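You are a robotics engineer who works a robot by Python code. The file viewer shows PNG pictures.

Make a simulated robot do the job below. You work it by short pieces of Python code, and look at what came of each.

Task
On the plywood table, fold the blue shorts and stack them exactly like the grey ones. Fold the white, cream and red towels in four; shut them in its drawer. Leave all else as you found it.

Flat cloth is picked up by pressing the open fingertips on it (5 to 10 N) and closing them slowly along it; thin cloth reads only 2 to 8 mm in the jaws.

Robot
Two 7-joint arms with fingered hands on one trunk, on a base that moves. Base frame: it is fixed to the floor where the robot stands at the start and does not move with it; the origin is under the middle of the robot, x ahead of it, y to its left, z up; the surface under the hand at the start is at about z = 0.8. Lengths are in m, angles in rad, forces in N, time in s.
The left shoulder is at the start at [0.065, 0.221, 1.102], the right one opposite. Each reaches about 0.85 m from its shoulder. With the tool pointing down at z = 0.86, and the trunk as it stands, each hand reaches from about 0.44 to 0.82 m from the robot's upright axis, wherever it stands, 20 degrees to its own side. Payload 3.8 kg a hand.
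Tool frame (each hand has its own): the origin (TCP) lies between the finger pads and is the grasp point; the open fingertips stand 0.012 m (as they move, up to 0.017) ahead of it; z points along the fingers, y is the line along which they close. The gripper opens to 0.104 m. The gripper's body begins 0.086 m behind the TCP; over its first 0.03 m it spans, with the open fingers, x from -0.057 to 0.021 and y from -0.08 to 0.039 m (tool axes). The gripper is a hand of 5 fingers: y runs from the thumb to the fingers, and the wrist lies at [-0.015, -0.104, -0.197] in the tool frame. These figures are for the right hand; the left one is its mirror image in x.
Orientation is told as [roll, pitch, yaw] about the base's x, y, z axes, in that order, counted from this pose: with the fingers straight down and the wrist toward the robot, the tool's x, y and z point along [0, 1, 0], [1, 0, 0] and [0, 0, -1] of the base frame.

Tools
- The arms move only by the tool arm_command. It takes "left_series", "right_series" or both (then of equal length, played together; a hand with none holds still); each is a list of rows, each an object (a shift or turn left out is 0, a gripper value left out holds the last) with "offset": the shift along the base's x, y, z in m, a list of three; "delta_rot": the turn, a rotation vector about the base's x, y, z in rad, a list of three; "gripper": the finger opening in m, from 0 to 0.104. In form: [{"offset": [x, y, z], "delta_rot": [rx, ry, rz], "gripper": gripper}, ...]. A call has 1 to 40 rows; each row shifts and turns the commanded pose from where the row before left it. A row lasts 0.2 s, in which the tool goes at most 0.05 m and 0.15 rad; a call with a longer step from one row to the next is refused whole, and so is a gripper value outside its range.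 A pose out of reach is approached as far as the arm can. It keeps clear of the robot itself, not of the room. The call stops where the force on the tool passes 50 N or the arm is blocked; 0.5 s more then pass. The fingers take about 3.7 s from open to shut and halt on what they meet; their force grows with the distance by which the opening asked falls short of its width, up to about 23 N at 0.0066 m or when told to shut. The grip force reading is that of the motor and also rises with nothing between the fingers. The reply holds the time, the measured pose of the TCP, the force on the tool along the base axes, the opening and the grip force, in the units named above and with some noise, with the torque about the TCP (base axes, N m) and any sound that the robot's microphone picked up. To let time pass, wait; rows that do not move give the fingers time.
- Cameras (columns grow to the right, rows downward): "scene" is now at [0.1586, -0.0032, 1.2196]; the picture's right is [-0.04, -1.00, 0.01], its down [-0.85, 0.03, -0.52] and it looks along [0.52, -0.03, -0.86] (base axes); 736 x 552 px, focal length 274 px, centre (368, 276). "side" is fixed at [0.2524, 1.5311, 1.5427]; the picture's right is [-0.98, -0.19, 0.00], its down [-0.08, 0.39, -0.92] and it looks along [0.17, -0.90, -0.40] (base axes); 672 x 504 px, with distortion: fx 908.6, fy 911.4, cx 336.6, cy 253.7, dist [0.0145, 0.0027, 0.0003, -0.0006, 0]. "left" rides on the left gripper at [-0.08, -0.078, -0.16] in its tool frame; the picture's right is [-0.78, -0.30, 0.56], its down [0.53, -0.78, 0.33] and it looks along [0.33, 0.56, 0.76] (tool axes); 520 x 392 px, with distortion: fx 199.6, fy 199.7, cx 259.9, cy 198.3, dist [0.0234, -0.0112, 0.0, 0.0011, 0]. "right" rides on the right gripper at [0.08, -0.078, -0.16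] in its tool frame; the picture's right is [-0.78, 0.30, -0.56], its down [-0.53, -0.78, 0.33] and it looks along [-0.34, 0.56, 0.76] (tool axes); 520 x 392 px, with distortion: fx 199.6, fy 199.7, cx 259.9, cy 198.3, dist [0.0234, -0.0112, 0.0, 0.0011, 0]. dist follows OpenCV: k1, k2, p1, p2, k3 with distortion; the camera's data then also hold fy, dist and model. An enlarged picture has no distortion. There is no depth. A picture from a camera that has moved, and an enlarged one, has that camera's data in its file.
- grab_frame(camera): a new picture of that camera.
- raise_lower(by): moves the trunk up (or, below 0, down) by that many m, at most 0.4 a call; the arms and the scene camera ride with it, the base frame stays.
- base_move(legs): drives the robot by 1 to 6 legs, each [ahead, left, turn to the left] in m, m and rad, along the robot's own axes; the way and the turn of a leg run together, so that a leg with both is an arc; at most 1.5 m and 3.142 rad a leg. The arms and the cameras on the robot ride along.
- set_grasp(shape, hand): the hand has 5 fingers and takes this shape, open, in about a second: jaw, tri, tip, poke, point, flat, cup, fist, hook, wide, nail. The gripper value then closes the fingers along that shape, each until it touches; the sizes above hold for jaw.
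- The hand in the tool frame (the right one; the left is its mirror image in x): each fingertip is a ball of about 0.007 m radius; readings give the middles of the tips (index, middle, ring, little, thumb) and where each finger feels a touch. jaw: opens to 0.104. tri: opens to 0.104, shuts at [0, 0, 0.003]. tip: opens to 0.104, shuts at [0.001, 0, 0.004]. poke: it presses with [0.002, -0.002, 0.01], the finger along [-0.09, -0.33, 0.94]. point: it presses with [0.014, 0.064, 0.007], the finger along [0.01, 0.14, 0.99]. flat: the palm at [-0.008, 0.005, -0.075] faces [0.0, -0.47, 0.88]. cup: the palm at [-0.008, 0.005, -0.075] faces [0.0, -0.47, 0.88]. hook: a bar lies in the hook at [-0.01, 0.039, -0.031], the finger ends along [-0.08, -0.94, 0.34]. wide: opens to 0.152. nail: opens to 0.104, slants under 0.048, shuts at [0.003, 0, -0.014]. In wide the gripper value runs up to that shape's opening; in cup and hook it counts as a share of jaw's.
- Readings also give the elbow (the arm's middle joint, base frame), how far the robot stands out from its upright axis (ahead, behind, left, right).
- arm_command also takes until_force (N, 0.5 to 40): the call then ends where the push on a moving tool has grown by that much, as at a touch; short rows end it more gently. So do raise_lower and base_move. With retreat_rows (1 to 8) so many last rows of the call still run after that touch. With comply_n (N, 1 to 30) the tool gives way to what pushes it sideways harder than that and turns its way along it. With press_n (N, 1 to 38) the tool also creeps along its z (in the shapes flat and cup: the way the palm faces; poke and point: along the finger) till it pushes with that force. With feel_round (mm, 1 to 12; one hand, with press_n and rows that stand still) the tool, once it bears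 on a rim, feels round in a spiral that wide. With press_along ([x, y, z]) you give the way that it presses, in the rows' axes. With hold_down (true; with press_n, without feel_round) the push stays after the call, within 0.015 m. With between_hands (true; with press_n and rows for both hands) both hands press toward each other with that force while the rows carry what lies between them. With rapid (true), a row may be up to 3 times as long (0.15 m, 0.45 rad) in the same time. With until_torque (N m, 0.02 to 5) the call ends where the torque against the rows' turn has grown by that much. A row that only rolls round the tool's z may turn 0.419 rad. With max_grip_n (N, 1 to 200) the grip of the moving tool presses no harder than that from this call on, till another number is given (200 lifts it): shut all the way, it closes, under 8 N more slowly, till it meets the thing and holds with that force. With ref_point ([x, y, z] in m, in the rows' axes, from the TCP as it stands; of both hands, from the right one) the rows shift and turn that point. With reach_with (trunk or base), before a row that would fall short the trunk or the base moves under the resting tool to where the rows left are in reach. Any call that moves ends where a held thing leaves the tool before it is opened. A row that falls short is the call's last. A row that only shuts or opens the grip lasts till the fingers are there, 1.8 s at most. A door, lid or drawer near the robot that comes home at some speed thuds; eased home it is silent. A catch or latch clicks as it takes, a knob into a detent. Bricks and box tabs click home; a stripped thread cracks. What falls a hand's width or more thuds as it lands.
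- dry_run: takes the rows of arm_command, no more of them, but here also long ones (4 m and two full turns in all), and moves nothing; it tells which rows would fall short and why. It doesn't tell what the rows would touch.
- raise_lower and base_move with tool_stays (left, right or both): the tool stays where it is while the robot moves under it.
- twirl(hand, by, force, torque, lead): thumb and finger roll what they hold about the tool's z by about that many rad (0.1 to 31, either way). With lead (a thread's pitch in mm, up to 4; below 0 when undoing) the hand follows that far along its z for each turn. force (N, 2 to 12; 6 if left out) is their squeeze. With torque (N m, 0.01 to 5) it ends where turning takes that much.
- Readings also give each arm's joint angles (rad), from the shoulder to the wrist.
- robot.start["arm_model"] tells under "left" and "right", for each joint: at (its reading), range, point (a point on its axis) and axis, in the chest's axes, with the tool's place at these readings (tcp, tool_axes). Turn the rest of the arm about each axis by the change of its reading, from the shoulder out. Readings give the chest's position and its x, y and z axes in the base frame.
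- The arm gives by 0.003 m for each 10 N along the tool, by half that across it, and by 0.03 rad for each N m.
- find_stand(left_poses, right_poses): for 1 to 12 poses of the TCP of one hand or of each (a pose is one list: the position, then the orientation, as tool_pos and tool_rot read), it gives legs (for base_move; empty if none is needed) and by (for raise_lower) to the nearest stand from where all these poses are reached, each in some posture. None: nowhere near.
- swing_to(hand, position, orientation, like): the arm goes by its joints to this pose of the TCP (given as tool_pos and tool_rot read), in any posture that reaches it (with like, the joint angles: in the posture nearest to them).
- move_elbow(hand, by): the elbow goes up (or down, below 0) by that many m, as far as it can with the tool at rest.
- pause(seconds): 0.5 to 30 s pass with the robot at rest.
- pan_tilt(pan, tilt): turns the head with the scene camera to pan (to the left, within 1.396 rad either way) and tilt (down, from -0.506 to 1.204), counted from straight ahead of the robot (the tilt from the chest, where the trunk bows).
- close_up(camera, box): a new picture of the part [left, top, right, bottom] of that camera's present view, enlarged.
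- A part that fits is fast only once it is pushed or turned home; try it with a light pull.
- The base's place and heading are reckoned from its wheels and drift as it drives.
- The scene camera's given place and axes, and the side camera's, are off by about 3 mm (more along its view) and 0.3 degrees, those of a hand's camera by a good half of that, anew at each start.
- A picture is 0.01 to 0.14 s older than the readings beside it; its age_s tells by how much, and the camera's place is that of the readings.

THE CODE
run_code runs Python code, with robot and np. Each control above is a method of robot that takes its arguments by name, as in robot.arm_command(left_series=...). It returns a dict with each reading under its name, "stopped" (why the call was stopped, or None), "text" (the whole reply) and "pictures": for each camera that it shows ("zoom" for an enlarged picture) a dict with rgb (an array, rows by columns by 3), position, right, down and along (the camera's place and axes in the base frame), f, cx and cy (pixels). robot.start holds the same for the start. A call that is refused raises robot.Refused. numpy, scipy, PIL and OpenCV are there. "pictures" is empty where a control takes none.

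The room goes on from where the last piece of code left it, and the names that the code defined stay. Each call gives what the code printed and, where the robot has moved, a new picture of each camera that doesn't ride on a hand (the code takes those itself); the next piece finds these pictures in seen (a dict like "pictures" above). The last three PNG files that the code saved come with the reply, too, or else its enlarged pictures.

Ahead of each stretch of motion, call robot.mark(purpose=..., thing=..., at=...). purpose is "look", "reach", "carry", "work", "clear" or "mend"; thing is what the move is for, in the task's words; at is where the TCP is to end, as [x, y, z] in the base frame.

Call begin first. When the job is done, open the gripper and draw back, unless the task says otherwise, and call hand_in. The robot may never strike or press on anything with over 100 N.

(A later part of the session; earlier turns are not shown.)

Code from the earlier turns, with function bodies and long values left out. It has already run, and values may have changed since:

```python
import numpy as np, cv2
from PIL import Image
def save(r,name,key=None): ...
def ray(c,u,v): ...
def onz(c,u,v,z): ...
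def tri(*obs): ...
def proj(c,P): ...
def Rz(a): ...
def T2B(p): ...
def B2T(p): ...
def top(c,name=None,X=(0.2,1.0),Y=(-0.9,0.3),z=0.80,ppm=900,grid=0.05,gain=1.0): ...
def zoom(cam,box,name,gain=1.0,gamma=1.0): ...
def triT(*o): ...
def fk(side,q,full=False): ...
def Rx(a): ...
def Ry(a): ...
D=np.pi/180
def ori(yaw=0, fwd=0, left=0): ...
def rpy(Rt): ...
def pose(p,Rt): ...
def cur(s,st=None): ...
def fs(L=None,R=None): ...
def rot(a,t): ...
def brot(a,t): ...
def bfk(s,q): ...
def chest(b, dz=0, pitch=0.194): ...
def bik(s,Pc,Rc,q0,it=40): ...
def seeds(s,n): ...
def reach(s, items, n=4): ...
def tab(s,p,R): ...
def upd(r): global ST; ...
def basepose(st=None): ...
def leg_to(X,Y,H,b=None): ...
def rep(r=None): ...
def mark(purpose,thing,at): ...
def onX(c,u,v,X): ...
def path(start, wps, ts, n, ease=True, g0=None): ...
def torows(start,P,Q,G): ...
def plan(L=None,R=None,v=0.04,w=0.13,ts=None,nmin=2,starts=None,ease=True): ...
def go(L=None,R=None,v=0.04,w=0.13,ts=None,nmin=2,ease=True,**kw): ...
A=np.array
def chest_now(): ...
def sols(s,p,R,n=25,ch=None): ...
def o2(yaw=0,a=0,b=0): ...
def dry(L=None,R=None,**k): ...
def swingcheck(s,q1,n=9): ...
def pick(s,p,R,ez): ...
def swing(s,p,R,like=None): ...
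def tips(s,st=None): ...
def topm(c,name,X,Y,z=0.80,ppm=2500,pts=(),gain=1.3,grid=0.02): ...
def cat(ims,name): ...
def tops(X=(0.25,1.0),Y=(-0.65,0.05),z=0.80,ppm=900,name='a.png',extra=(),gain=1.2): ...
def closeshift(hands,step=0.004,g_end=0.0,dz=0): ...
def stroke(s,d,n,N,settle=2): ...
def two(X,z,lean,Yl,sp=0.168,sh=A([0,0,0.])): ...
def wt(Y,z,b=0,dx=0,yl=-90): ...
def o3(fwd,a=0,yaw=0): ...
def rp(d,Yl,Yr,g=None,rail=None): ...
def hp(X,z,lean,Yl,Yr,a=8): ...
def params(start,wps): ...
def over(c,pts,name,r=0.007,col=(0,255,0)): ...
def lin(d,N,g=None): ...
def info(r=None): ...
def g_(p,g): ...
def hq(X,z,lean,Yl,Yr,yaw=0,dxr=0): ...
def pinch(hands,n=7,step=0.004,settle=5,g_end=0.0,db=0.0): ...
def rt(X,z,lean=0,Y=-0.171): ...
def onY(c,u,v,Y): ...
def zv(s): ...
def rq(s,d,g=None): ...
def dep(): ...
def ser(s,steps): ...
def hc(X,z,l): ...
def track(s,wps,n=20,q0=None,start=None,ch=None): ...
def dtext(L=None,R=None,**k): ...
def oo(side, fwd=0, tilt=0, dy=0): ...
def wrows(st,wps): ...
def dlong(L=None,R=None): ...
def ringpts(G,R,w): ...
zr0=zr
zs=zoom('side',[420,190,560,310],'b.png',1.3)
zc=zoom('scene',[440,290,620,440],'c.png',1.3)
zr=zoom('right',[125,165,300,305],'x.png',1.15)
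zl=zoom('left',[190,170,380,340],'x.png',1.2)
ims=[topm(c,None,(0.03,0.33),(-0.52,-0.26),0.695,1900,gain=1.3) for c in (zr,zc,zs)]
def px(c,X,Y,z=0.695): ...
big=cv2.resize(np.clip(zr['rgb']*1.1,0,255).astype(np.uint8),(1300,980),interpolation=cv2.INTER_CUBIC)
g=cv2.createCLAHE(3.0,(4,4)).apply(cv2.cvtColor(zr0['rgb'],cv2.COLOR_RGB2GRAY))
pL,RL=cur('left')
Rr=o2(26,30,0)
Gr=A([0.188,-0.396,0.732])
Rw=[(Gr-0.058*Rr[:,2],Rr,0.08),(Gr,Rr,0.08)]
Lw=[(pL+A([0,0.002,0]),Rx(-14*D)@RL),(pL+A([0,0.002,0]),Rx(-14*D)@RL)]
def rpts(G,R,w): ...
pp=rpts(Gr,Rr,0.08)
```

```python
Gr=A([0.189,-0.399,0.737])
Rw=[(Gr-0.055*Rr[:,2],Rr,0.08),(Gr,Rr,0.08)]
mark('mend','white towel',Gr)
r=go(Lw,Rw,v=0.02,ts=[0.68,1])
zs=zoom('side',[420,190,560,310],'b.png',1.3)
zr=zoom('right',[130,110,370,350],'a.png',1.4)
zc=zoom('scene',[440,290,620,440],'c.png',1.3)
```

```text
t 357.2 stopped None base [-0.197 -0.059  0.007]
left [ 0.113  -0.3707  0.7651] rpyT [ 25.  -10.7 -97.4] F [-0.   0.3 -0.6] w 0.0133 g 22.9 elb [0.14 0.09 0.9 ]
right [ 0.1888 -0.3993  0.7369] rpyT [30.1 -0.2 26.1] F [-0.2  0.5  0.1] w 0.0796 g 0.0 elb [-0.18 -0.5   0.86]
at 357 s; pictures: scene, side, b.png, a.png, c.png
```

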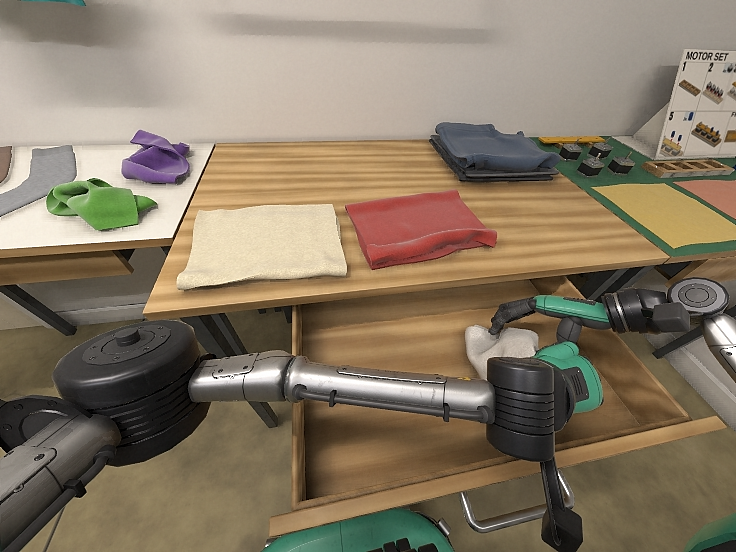

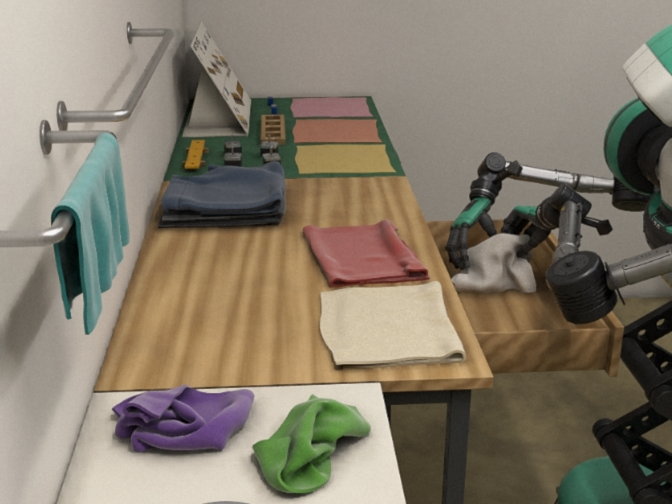

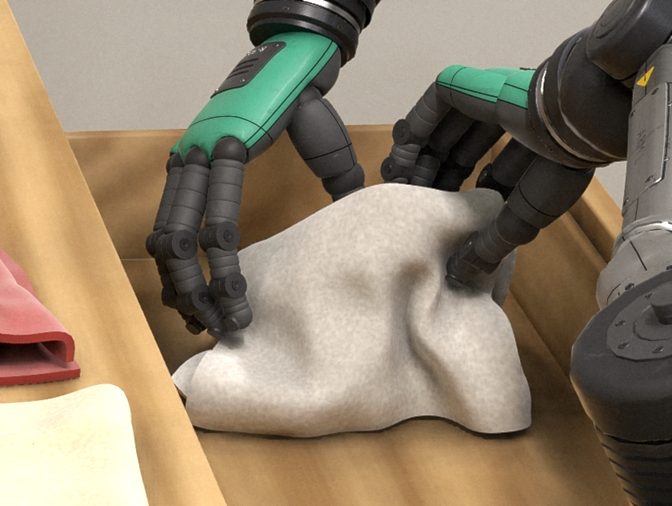

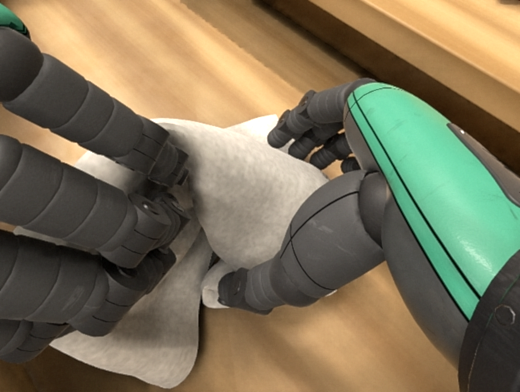

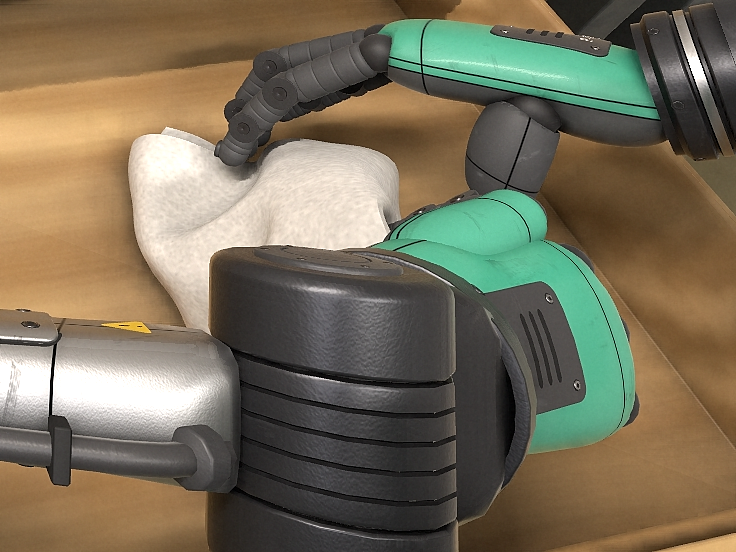

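```python
mark('mend','white towel',Gr)
rows=[{'gripper':0.04},{'gripper':0.0},{'gripper':0.0},{'gripper':0.0}]
r=upd(robot.arm_command(right_series=rows));rep();print(tips('right'))
zs=zoom('side',[420,190,560,310],'b.png',1.3)
zr=zoom('right',[130,110,370,350],'a.png',1.4)
zc=zoom('scene',[440,290,620,440],'c.png',1.3)
```

```text
t 359.3 stopped None base [-0.197 -0.059  0.007]
left [ 0.1132 -0.3706  0.765 ] rpyT [ 25.  -10.7 -97.4] F [ 0.3  0.4 -0.4] w 0.0133 g 23.2 elb [0.14 0.09 0.9 ]
right [ 0.1886 -0.3994  0.737 ] rpyT [30.1 -0.2 26.2] F [-0.9  0.5 -0.2] w 0.0164 g 22.5 elb [-0.18 -0.5   0.86]
[[ 0.199 -0.387  0.736]
 [ 0.205 -0.4    0.73 ]
 [ 0.209 -0.416  0.724]
 [ 0.218 -0.432  0.727]
 [ 0.18  -0.402  0.738]]
at 360 s; pictures: scene, side, b.png, a.png, c.png
```

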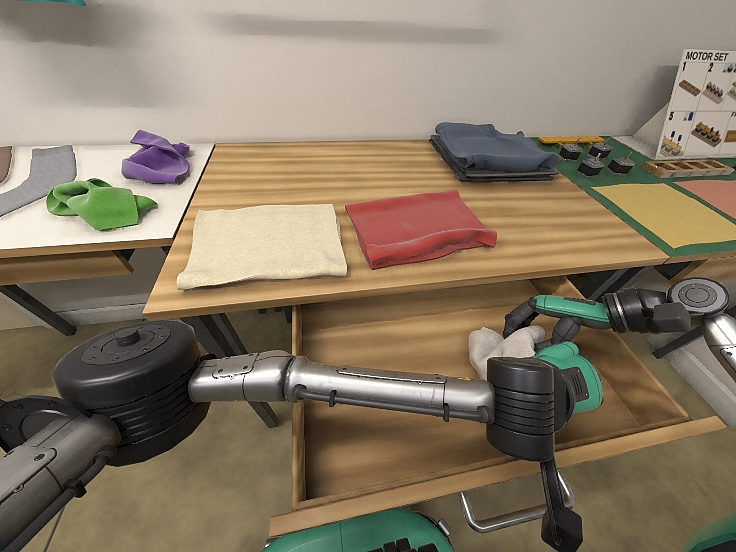

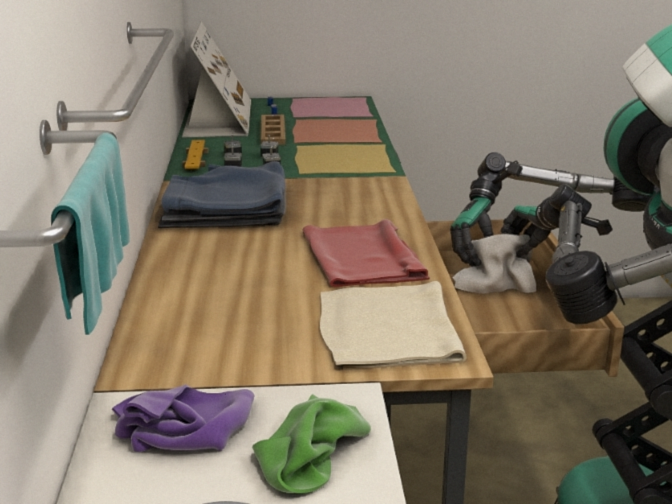

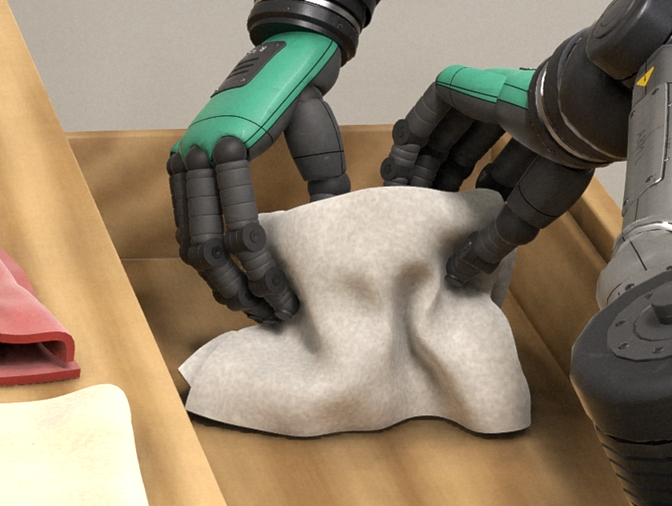

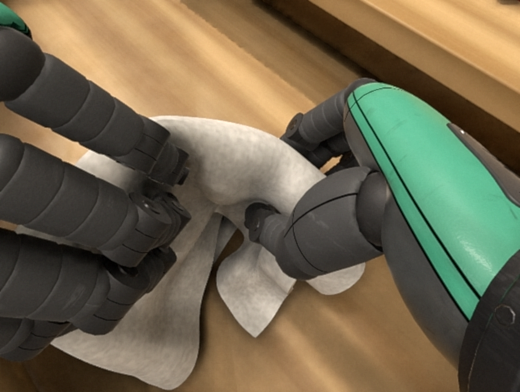

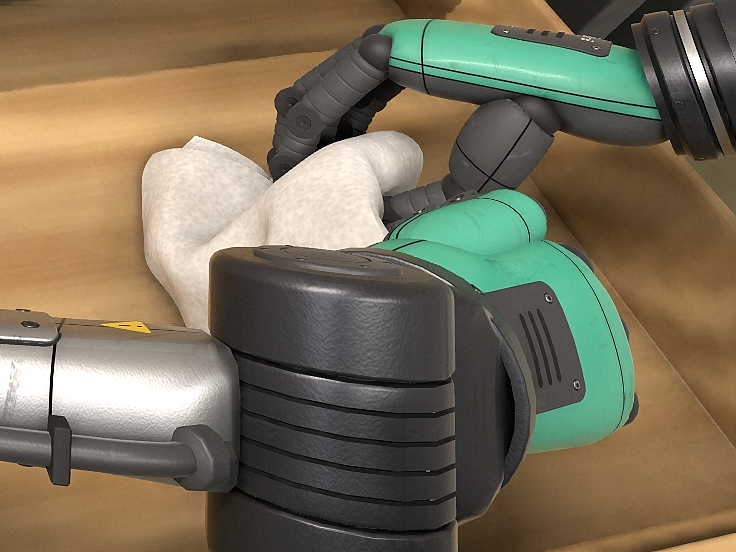

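```python
Lw=[(A([0.111,-0.385,0.79]),oo('left',18,10,-4)),(A([0.108,-0.41,0.835]),oo('left',10,8,0))]
Rw=[(A([0.205,-0.398,0.775]),o2(58,18,-3)),(A([0.216,-0.41,0.828]),oo('right',-5,8,-4))]
d=robot.dry_run(**plan(Lw,Rw,v=0.02,w=0.11))['text'].split('\n')[0];print(d)
if 'every' in d:
    mark('work','white towel',Rw[-1][0])
    r=go(Lw,Rw,v=0.02,w=0.11)
    zs=zoom('side',[420,170,560,290],'b.png',1.3)
    zr=zoom('right',[80,110,340,370],'a.png',1.4)
    zl=zoom('left',[170,130,400,350],'c.png',1.3)
```

```text
every row is in reach
t 362.8 stopped None base [-0.197 -0.059  0.007]
left [ 0.1079 -0.4105  0.8352] rpyT [ 10.2  -8.  -90.1] F [ 1.4  0.7 -0.7] w 0.0101 g 23.2 elb [0.16 0.04 0.98]
right [ 0.2163 -0.4099  0.8277] rpyT [ 4.3  8.2 85.8] F [-1.8  0.1 -0.9] w 0.0012 g 23.5 elb [-0.07 -0.56  0.96]
at 364 s; pictures: scene, side, b.png, a.png, c.png
```

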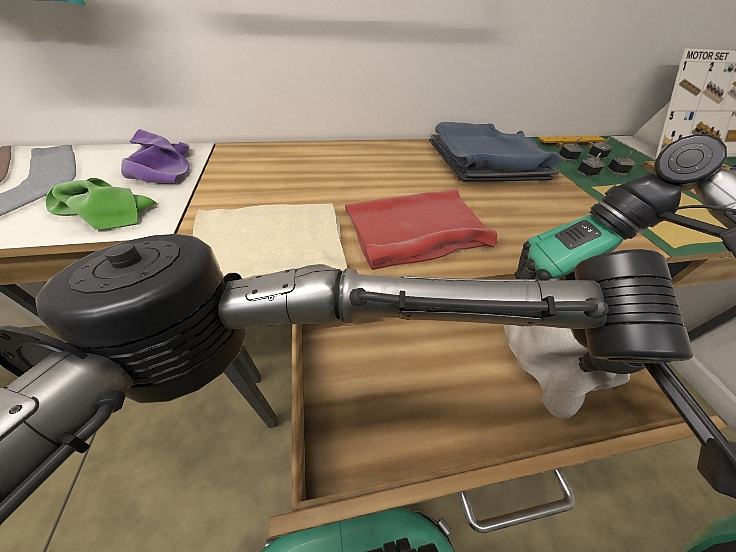

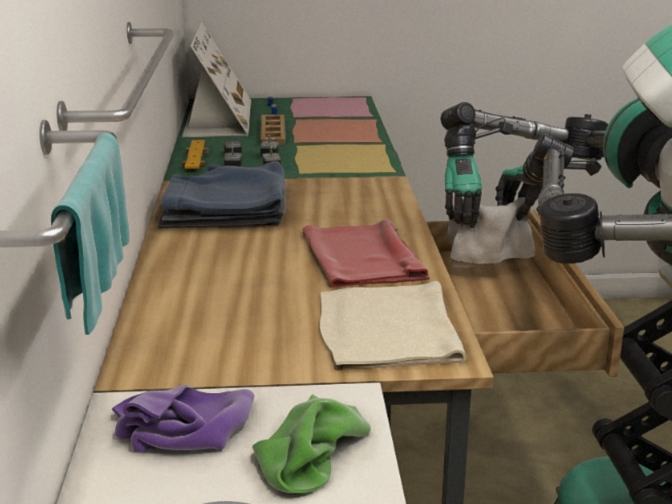

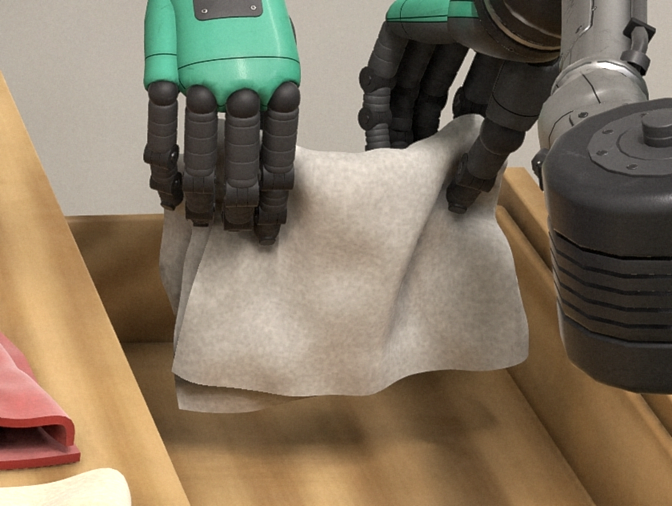

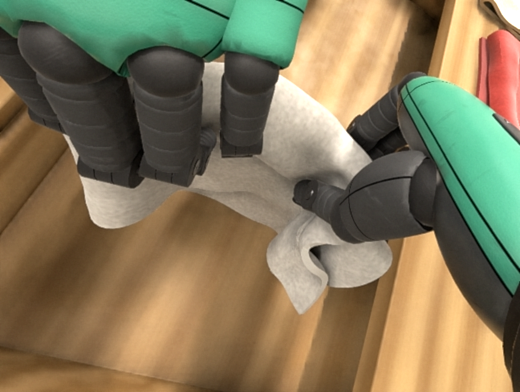

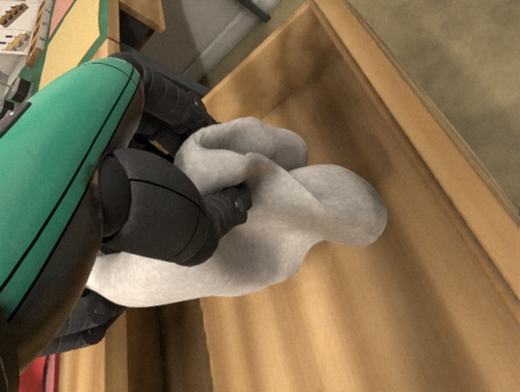

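```python
def lay(prof,XL,XR,fL=10,fR=-5,dzL=0.003,dyR=-4,dyL=0,g=None):
    L=[];R=[]
    for e in prof:
        Y,z,t=e[:3];gg=e[3] if len(e)>3 else None
        L.append((A([XL,Y,z+dzL]),oo('left',fL,t,dyL),gg));R.append((A([XR,Y,z]),oo('right',fR,t,dyR),gg))
    return L,R
prof1=[(-0.475,0.815,24),(-0.525,0.785,36)]
prof2=[(-0.512,0.762,36),(-0.485,0.748,35),(-0.455,0.731,33),(-0.43,0.711,30)]
Lw,Rw=lay(prof1+prof2,0.11,0.216)
d=robot.dry_run(**plan(Lw,Rw,v=0.014,w=0.08))['text'].split('\n')[0];print(d)
if 'every' in d:
    mark('carry','white towel',Rw[-1][0])
    r=go(Lw,Rw,v=0.014,w=0.08)
    zs=zoom('side',[420,190,560,310],'b.png',1.3)
    zr=zoom('right',[80,110,340,392],'a.png',1.4)
    zl=zoom('left',[170,110,400,350],'c.png',1.3)
```

```text
left hand would fall short: row 12, 13, 14 (row 12: joint 2 at its end (1 is at the shoulder); short by 0.008 m and 0.017 rad; another posture of the arm reaches the last pose; with reach_with the robot looks for a place from which the rows are in reach)
at 364 s; pictures: scene, side
```

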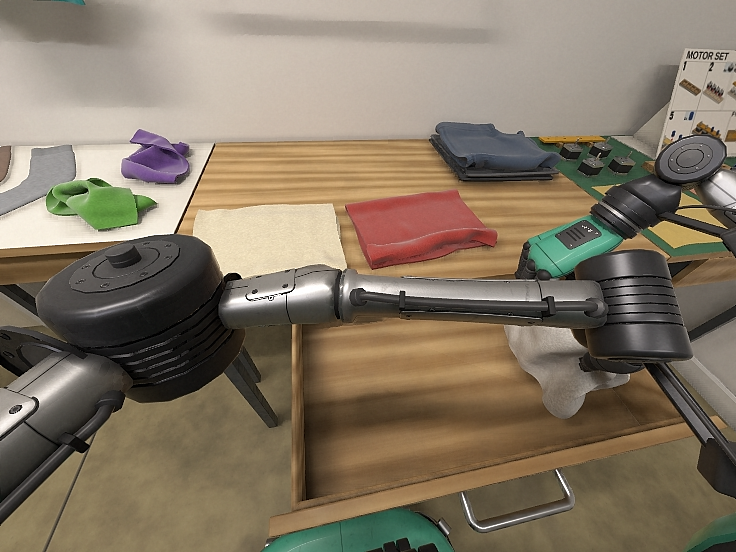

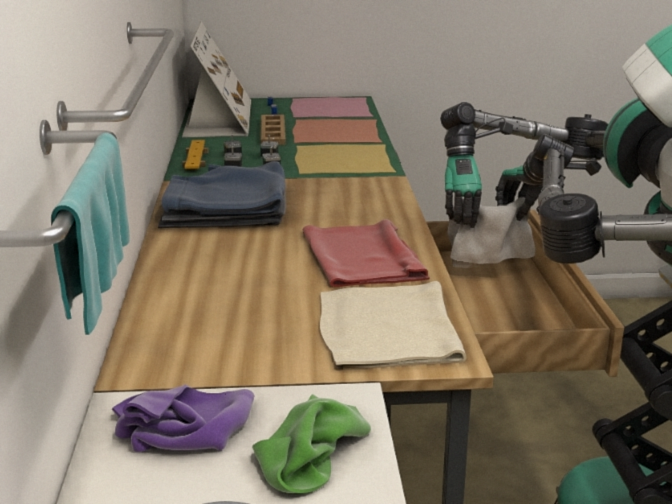

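```python
prof1=[(-0.47,0.815,24),(-0.511,0.785,37)]
prof2=[(-0.50,0.762,36),(-0.475,0.748,33),(-0.447,0.732,29)]
Lw,Rw=lay(prof1+prof2,0.11,0.216)
d=robot.dry_run(**plan(Lw,Rw,v=0.014,w=0.08))['text'].split('\n')[0];print(d)
tr=track('left',Lw,10);print([t[2][3].round(2) for t in tr])
if 'every' in d:
    mark('carry','white towel',[0.216,-0.42,0.71])
    r=go(Lw,Rw,v=0.014,w=0.08)
    zs=zoom('side',[420,190,560,310],'b.png',1.3)
    zr=zoom('right',[80,110,340,392],'a.png',1.4)
    zl=zoom('left',[170,110,400,350],'c.png',1.3)
```

```text
left hand would fall short: row 13 (row 13: joint 2 at its end (1 is at the shoulder); short by 0.005 m and 0.017 rad; another posture of the arm reaches the last pose; with reach_with the robot looks for a place from which the rows are in reach)
[array([0.15, 0.04, 0.98]), array([0.15, 0.04, 0.97]), array([0.15, 0.03, 0.95]), array([0.14, 0.03, 0.94]), array([0.13, 0.03, 0.92]), array([0.11, 0.03, 0.89]), array([0.1 , 0.03, 0.87]), array([0.11, 0.04, 0.87]), array([0.11, 0.06, 0.87]), array([0.12, 0.07, 0.87])]
at 364 s; pictures: scene, side
```

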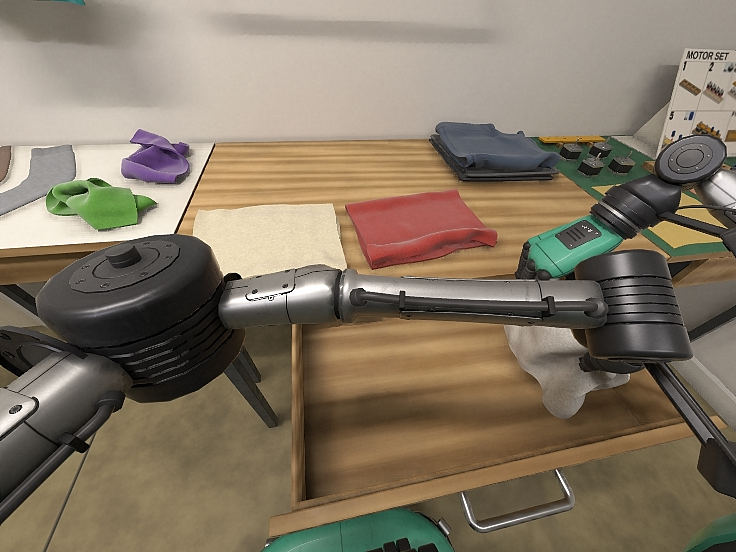

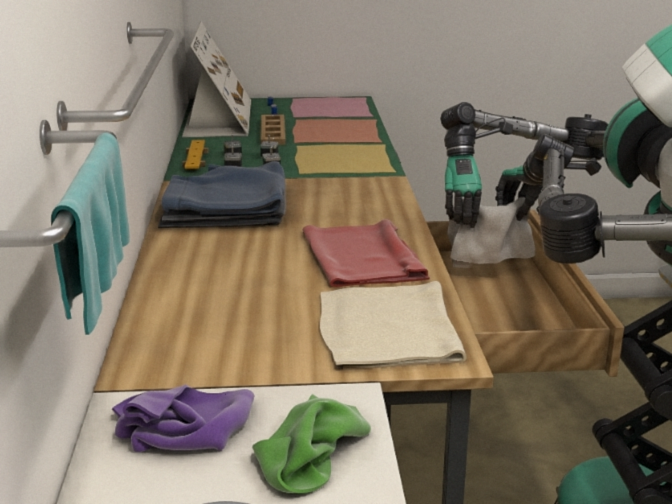

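```python
for sh in (0.008,0.014,0.02):
    prof=[(-0.465+sh,0.815,24),(-0.511+sh,0.785,38),(-0.50+sh,0.762,38),(-0.475+sh,0.748,35),(-0.447+sh,0.732,30)]
    Lw,Rw=lay(prof,0.11,0.216)
    d=robot.dry_run(**plan(Lw,Rw,v=0.014,w=0.08))['text'].split('\n')[0];print(sh,d[:150])
    if 'every' in d: break
if 'every' in d:
    mark('carry','white towel',[0.216,-0.415,0.71])
    r=go(Lw,Rw,v=0.014,w=0.08)
    zs=zoom('side',[420,190,560,310],'b.png',1.3)
    zr=zoom('right',[80,110,340,392],'a.png',1.4)
    zl=zoom('left',[170,110,400,350],'c.png',1.3)
```

```text
0.008 every row is in reach
t 369.1 stopped None base [-0.197 -0.059  0.007]
left [ 0.1105 -0.4383  0.7346] rpyT [ 10.  -29.9 -89.8] F [ 1.7  1.3 -0.2] w 0.0086 g 22.9 elb [0.11 0.08 0.86]
right [ 0.2158 -0.4387  0.732 ] rpyT [ 3.  30.6 85.6] F [-2.6 -0.4 -0.2] w 0.0 g 23.1 elb [-0.06 -0.56  0.94]
at 369 s; pictures: scene, side, b.png, a.png, c.png
```

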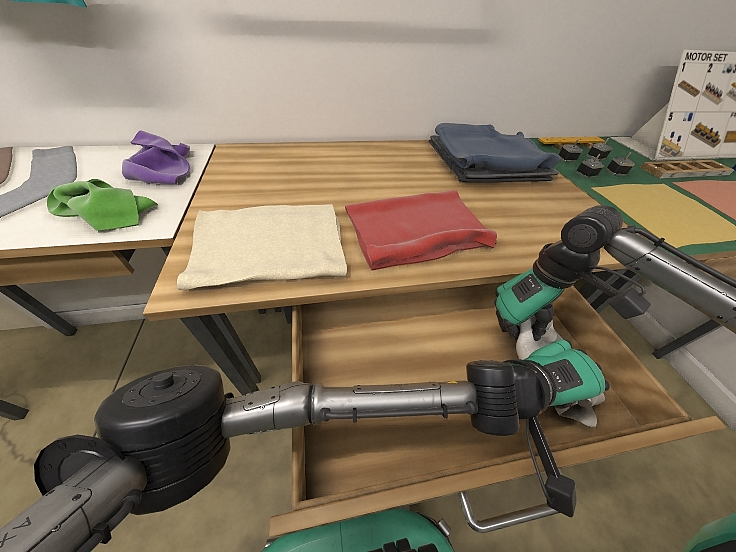

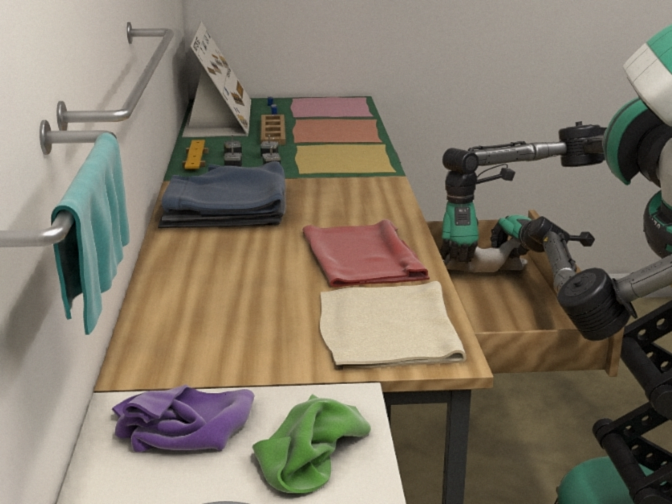

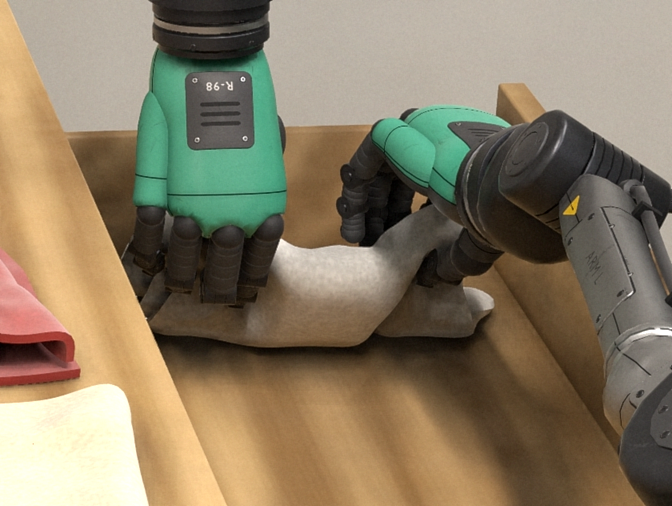

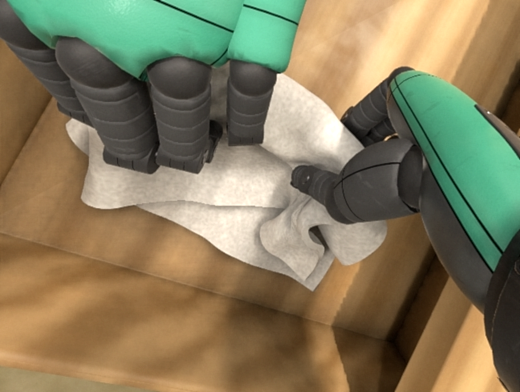

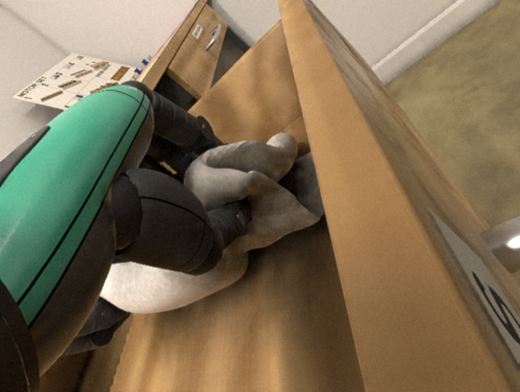

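```python
Lw,Rw=lay([(-0.425,0.718,29),(-0.417,0.709,28)],0.111,0.215)
r=go(Lw,Rw,v=0.008,ease=False)
mark('clear','white towel',[0.215,-0.35,0.80])
prof=[(-0.402,0.711,28,0.036),(-0.375,0.715,26,0.042),(-0.352,0.73,22,0.05),(-0.338,0.765,14,0.06),(-0.335,0.81,5,0.065)]
Lw,Rw=lay(prof,0.112,0.215)
pl=plan(Lw,Rw,v=0.02,ts=[0.35,0.53,0.68,0.84,1.0],nmin=18,ease=False)
d=robot.dry_run(**pl)['text'].split('\n')[0];print(d)
if 'every' in d:
    r=upd(robot.arm_command(**pl));rep()
zs=zoom('side',[420,190,560,310],'b.png',1.3)
zr=zoom('right',[60,150,320,392],'a.png',1.3)
zl=zoom('left',[170,70,400,300],'c.png',1.3)
```

```text
t 370.5 stopped None base [-0.197 -0.059  0.007]
left [ 0.1103 -0.4174  0.712 ] rpyT [ 10.1 -28.  -90. ] F [1.1 1.1 1.6] w 0.0082 g 23.0 elb [0.11 0.1  0.84]
right [ 0.2147 -0.4169  0.71  ] rpyT [ 2.6 28.3 85.3] F [-1.6 -1.7  2.7] w 0.0 g 23.1 elb [-0.06 -0.55  0.93]
every row is in reach
t 375.6 stopped None base [-0.197 -0.059  0.007]
left [ 0.1107 -0.335   0.8127] rpyT [  9.8  -5.2 -90.1] F [-0.2  0.1 -0.4] w 0.0659 g 0.1 elb [0.17 0.1  0.96]
right [ 0.2152 -0.3354  0.8092] rpyT [ 4.7  5.3 86.2] F [-0.4  0.7 -0.4] w 0.0655 g 0.1 elb [-0.05 -0.54  0.91]
at 376 s; pictures: scene, side, b.png, a.png, c.png
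```

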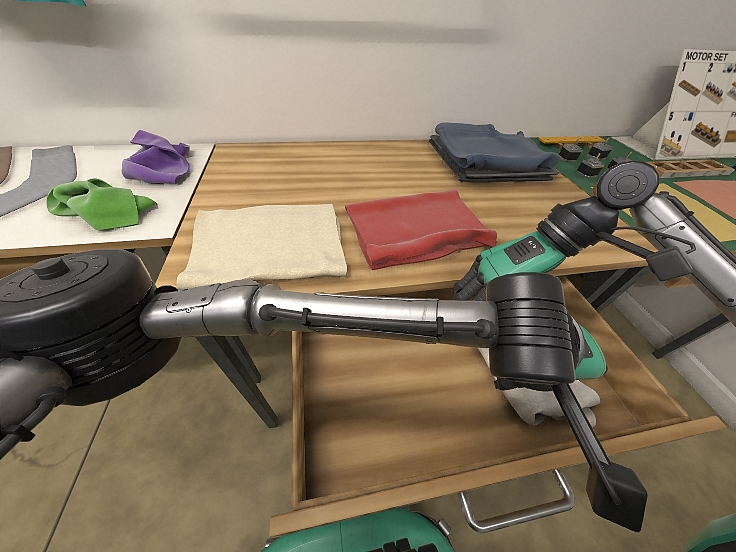

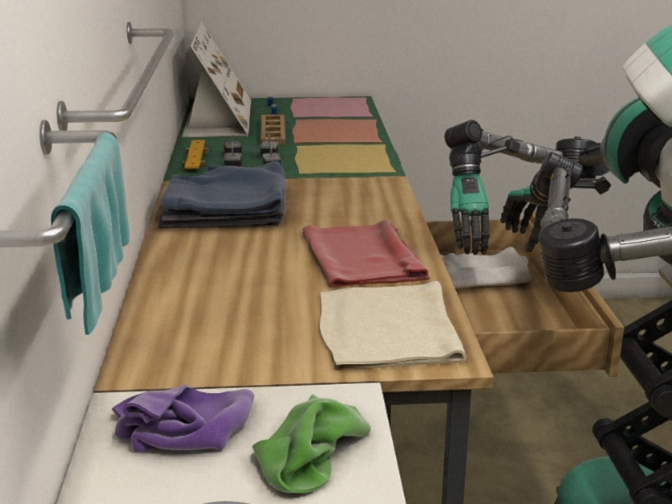

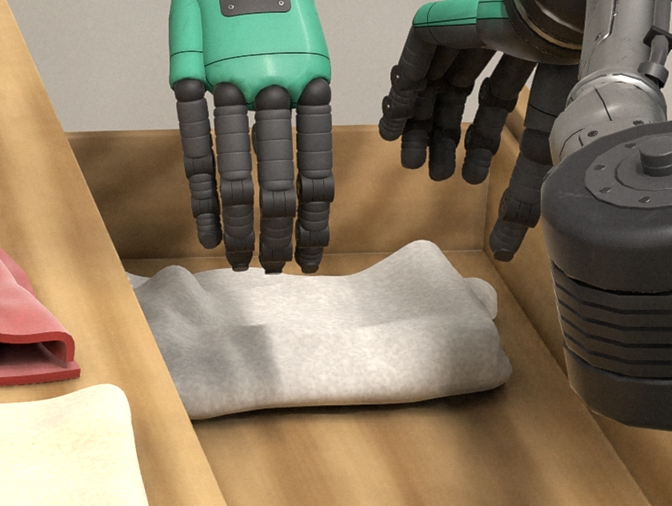

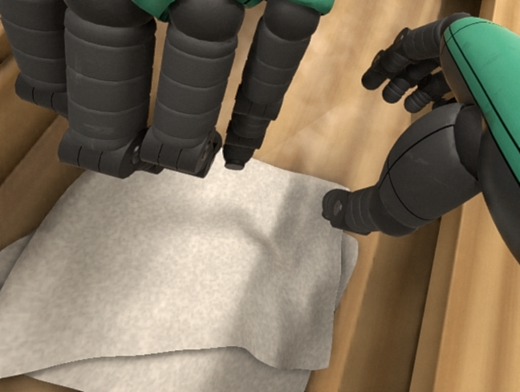

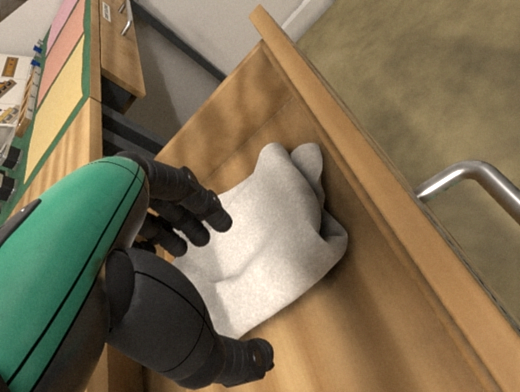

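```python
rc=robot.grab_frame(camera='right')['pictures']['right'];lc=robot.grab_frame(camera='left')['pictures']['left']
cat([topm(c,None,(0.03,0.33),(-0.58,-0.30),0.70,1800,gain=1.3) for c in (rc,zl,zs)],'a.png')
Image.fromarray(np.clip(rc['rgb']*1.3,0,255).astype(np.uint8)).resize((1040,784),Image.LANCZOS).save('b.png')
```

```text
at 376 s; pictures: a.png, b.png
```

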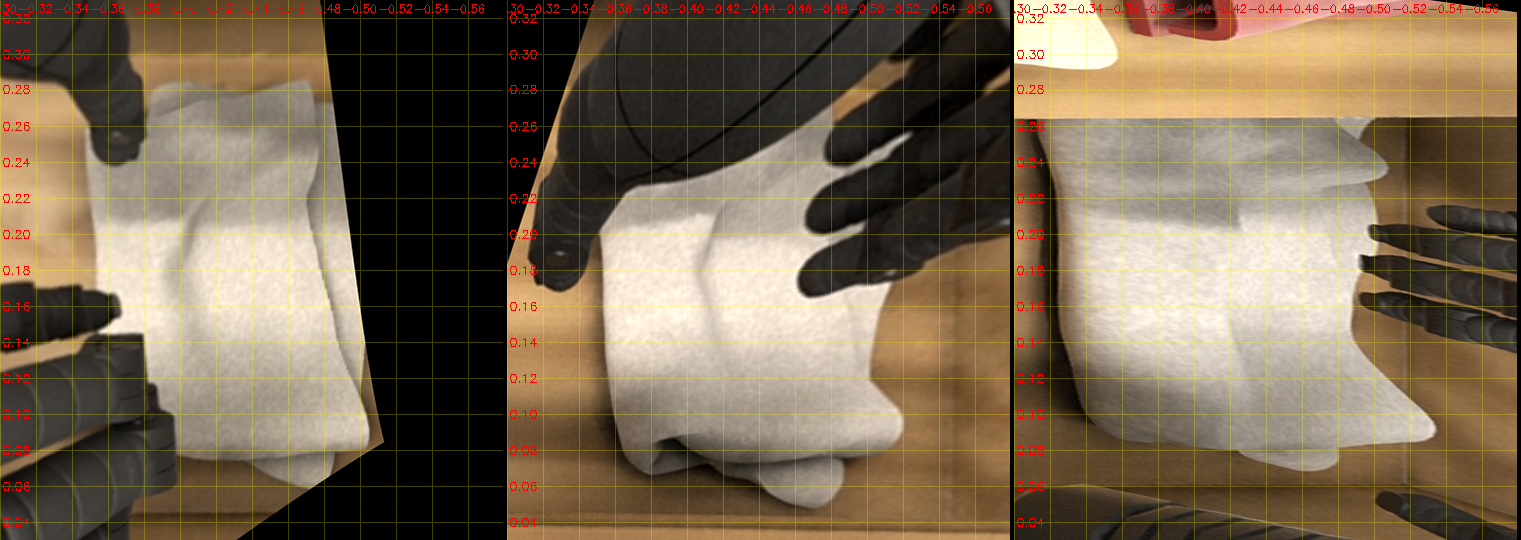

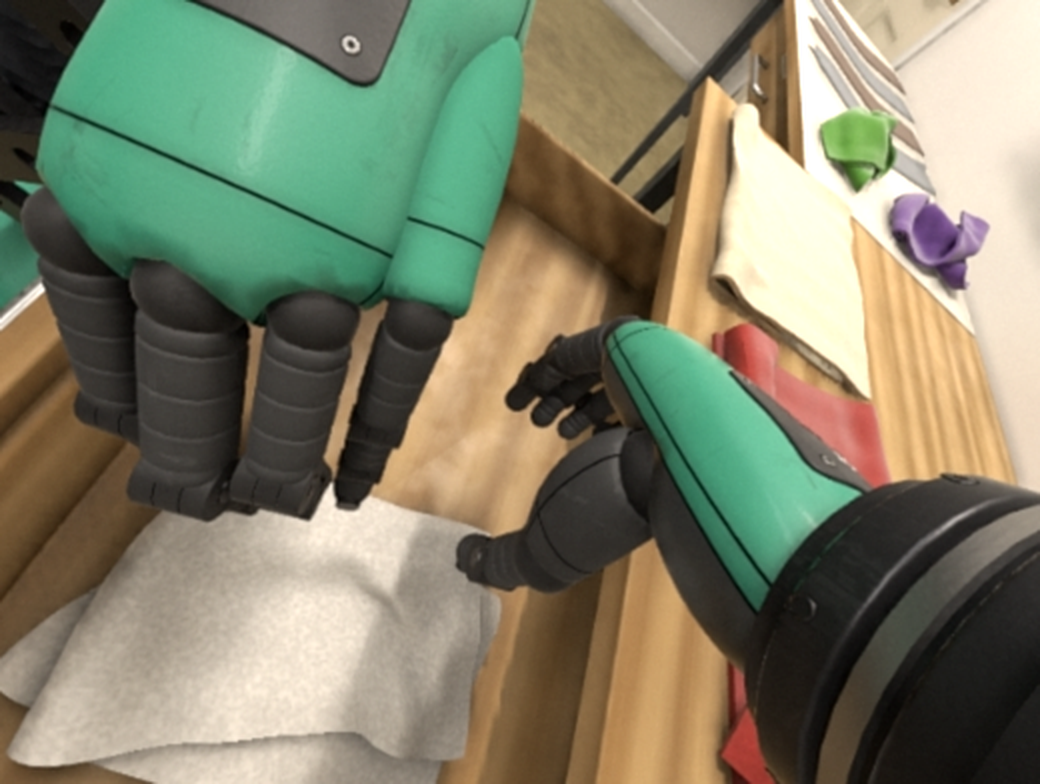

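```python
Lw=[(A([0.125,-0.27,0.86]),oo('left',9,0,3),0.075),(A([0.24,-0.235,0.89]),oo('left',8,0,7),0.08),(A([0.36,-0.27,0.885]),oo('left',8,-1.5,7),0.08)]
Rw=[(A([0.218,-0.39,0.81]),oo('right',0,3,-2),0.062),(A([0.224,-0.44,0.795]),oo('right',5,0,0),0.06),(A([0.228,-0.465,0.775]),oo('right',8,0,0),0.06)]
pl=plan(Lw,Rw,v=0.035,ts=[0.3,0.65,1])
d=robot.dry_run(**pl)['text'].split('\n')[0];print(d)
if 'every' in d:
    mark('reach','white towel',Rw[-1][0])
    r=upd(robot.arm_command(**pl));rep()
    rc=robot.grab_frame(camera='right')['pictures']['right']
    zc=zoom('scene',[450,290,650,440],'b.png',1.25)
    cat([topm(c,None,(0.03,0.33),(-0.60,-0.30),0.70,2000,gain=1.3) for c in (rc,zc)],'a.png')
    Image.fromarray(np.clip(rc['rgb']*1.3,0,255).astype(np.uint8)).resize((1040,784),Image.LANCZOS).save('c.png')
```

```text
every row is in reach
t 379.3 stopped None base [-0.197 -0.059  0.008]
left [ 0.3614 -0.27    0.8853] rpyT [  7.9   0.5 -83.1] F [-0.1  0.2 -0.4] w 0.0815 g 0.1 elb [0.18 0.12 1.03]
right [ 0.2279 -0.4646  0.7752] rpyT [-7.8 -0.4 89.9] F [-0.4  0.4 -0.2] w 0.0608 g 0.0 elb [-0.1  -0.53  0.89]
at 379 s; pictures: scene, side, b.png, a.png, c.png
```

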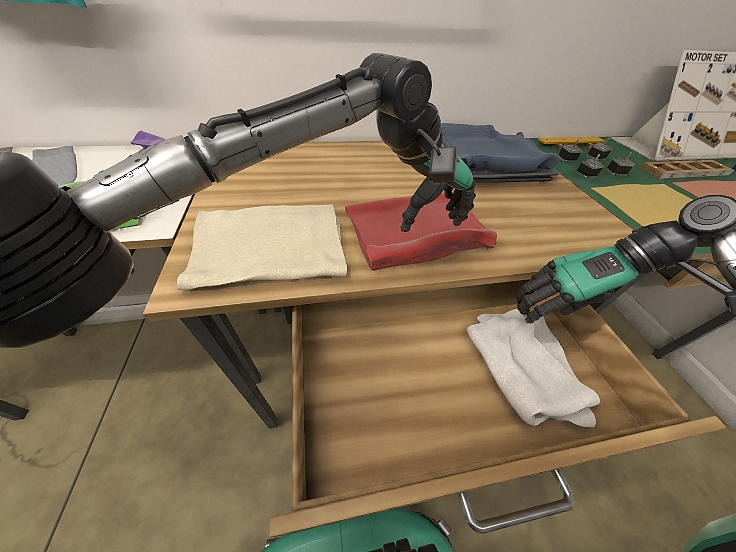

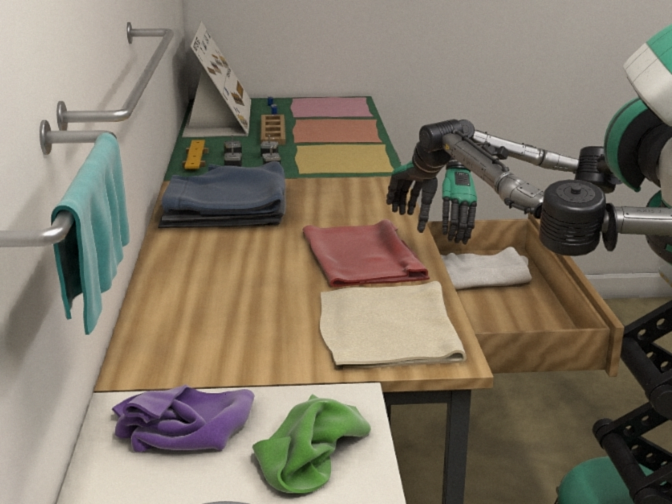

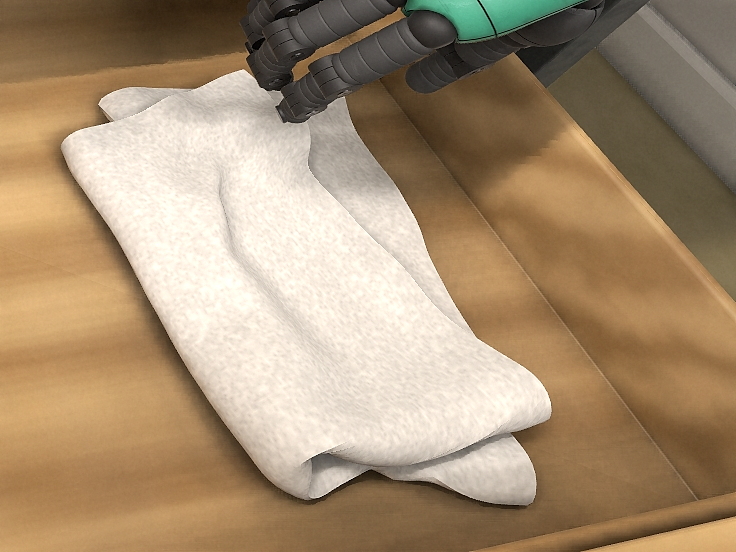

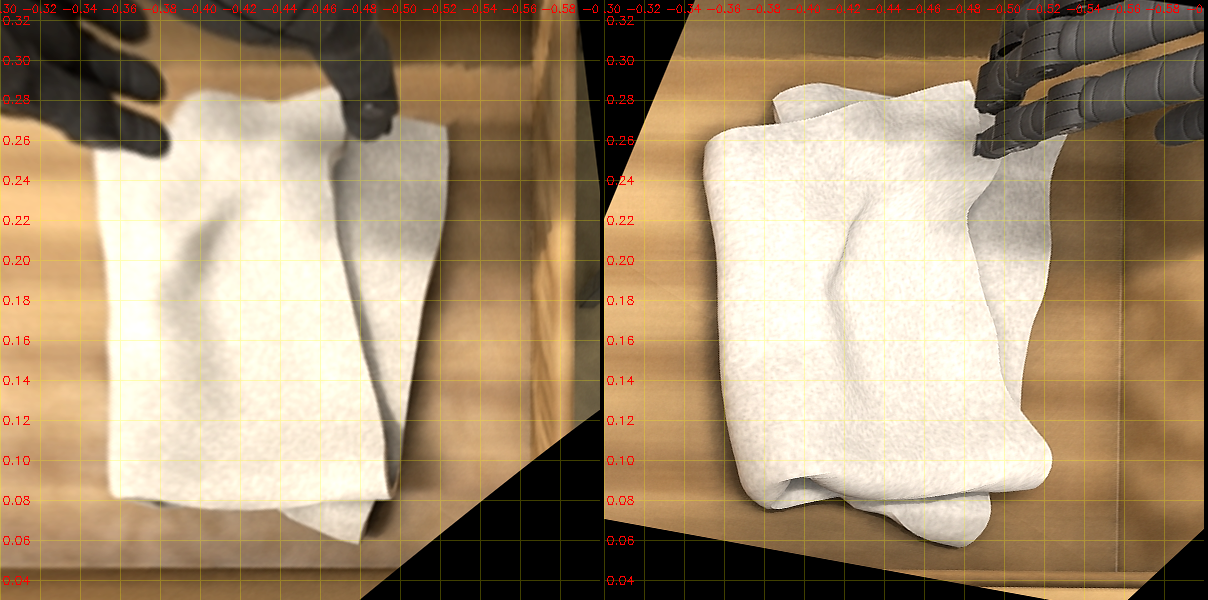

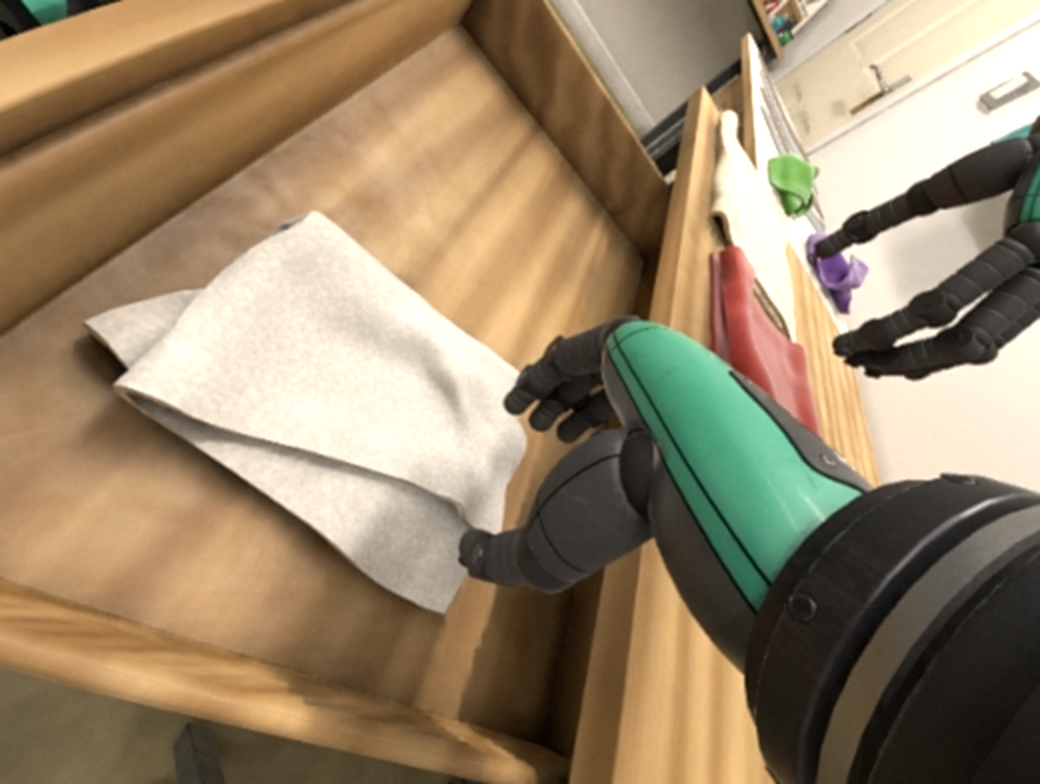

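```python
z1=zoom('right',[170,215,290,315],'x.png',1.1)
z2=zoom('right',[35,145,155,245],'x.png',1.1)
z3=zoom('scene',[465,295,565,370],'x.png',1.1)
def enh(z,s=1.4): return cv2.resize(cv2.createCLAHE(3.0,(3,3)).apply(cv2.cvtColor(z['rgb'],cv2.COLOR_RGB2GRAY)),None,fx=s,fy=s,interpolation=cv2.INTER_CUBIC)[...,None].repeat(3,2)
cat([enh(z1),enh(z2)],'a.png');cat([enh(z3)],'b.png')
z4=zoom('side',[435,235,545,300],'c.png',1.3)
```

```text
at 379 s; pictures: a.png, b.png, c.png
```

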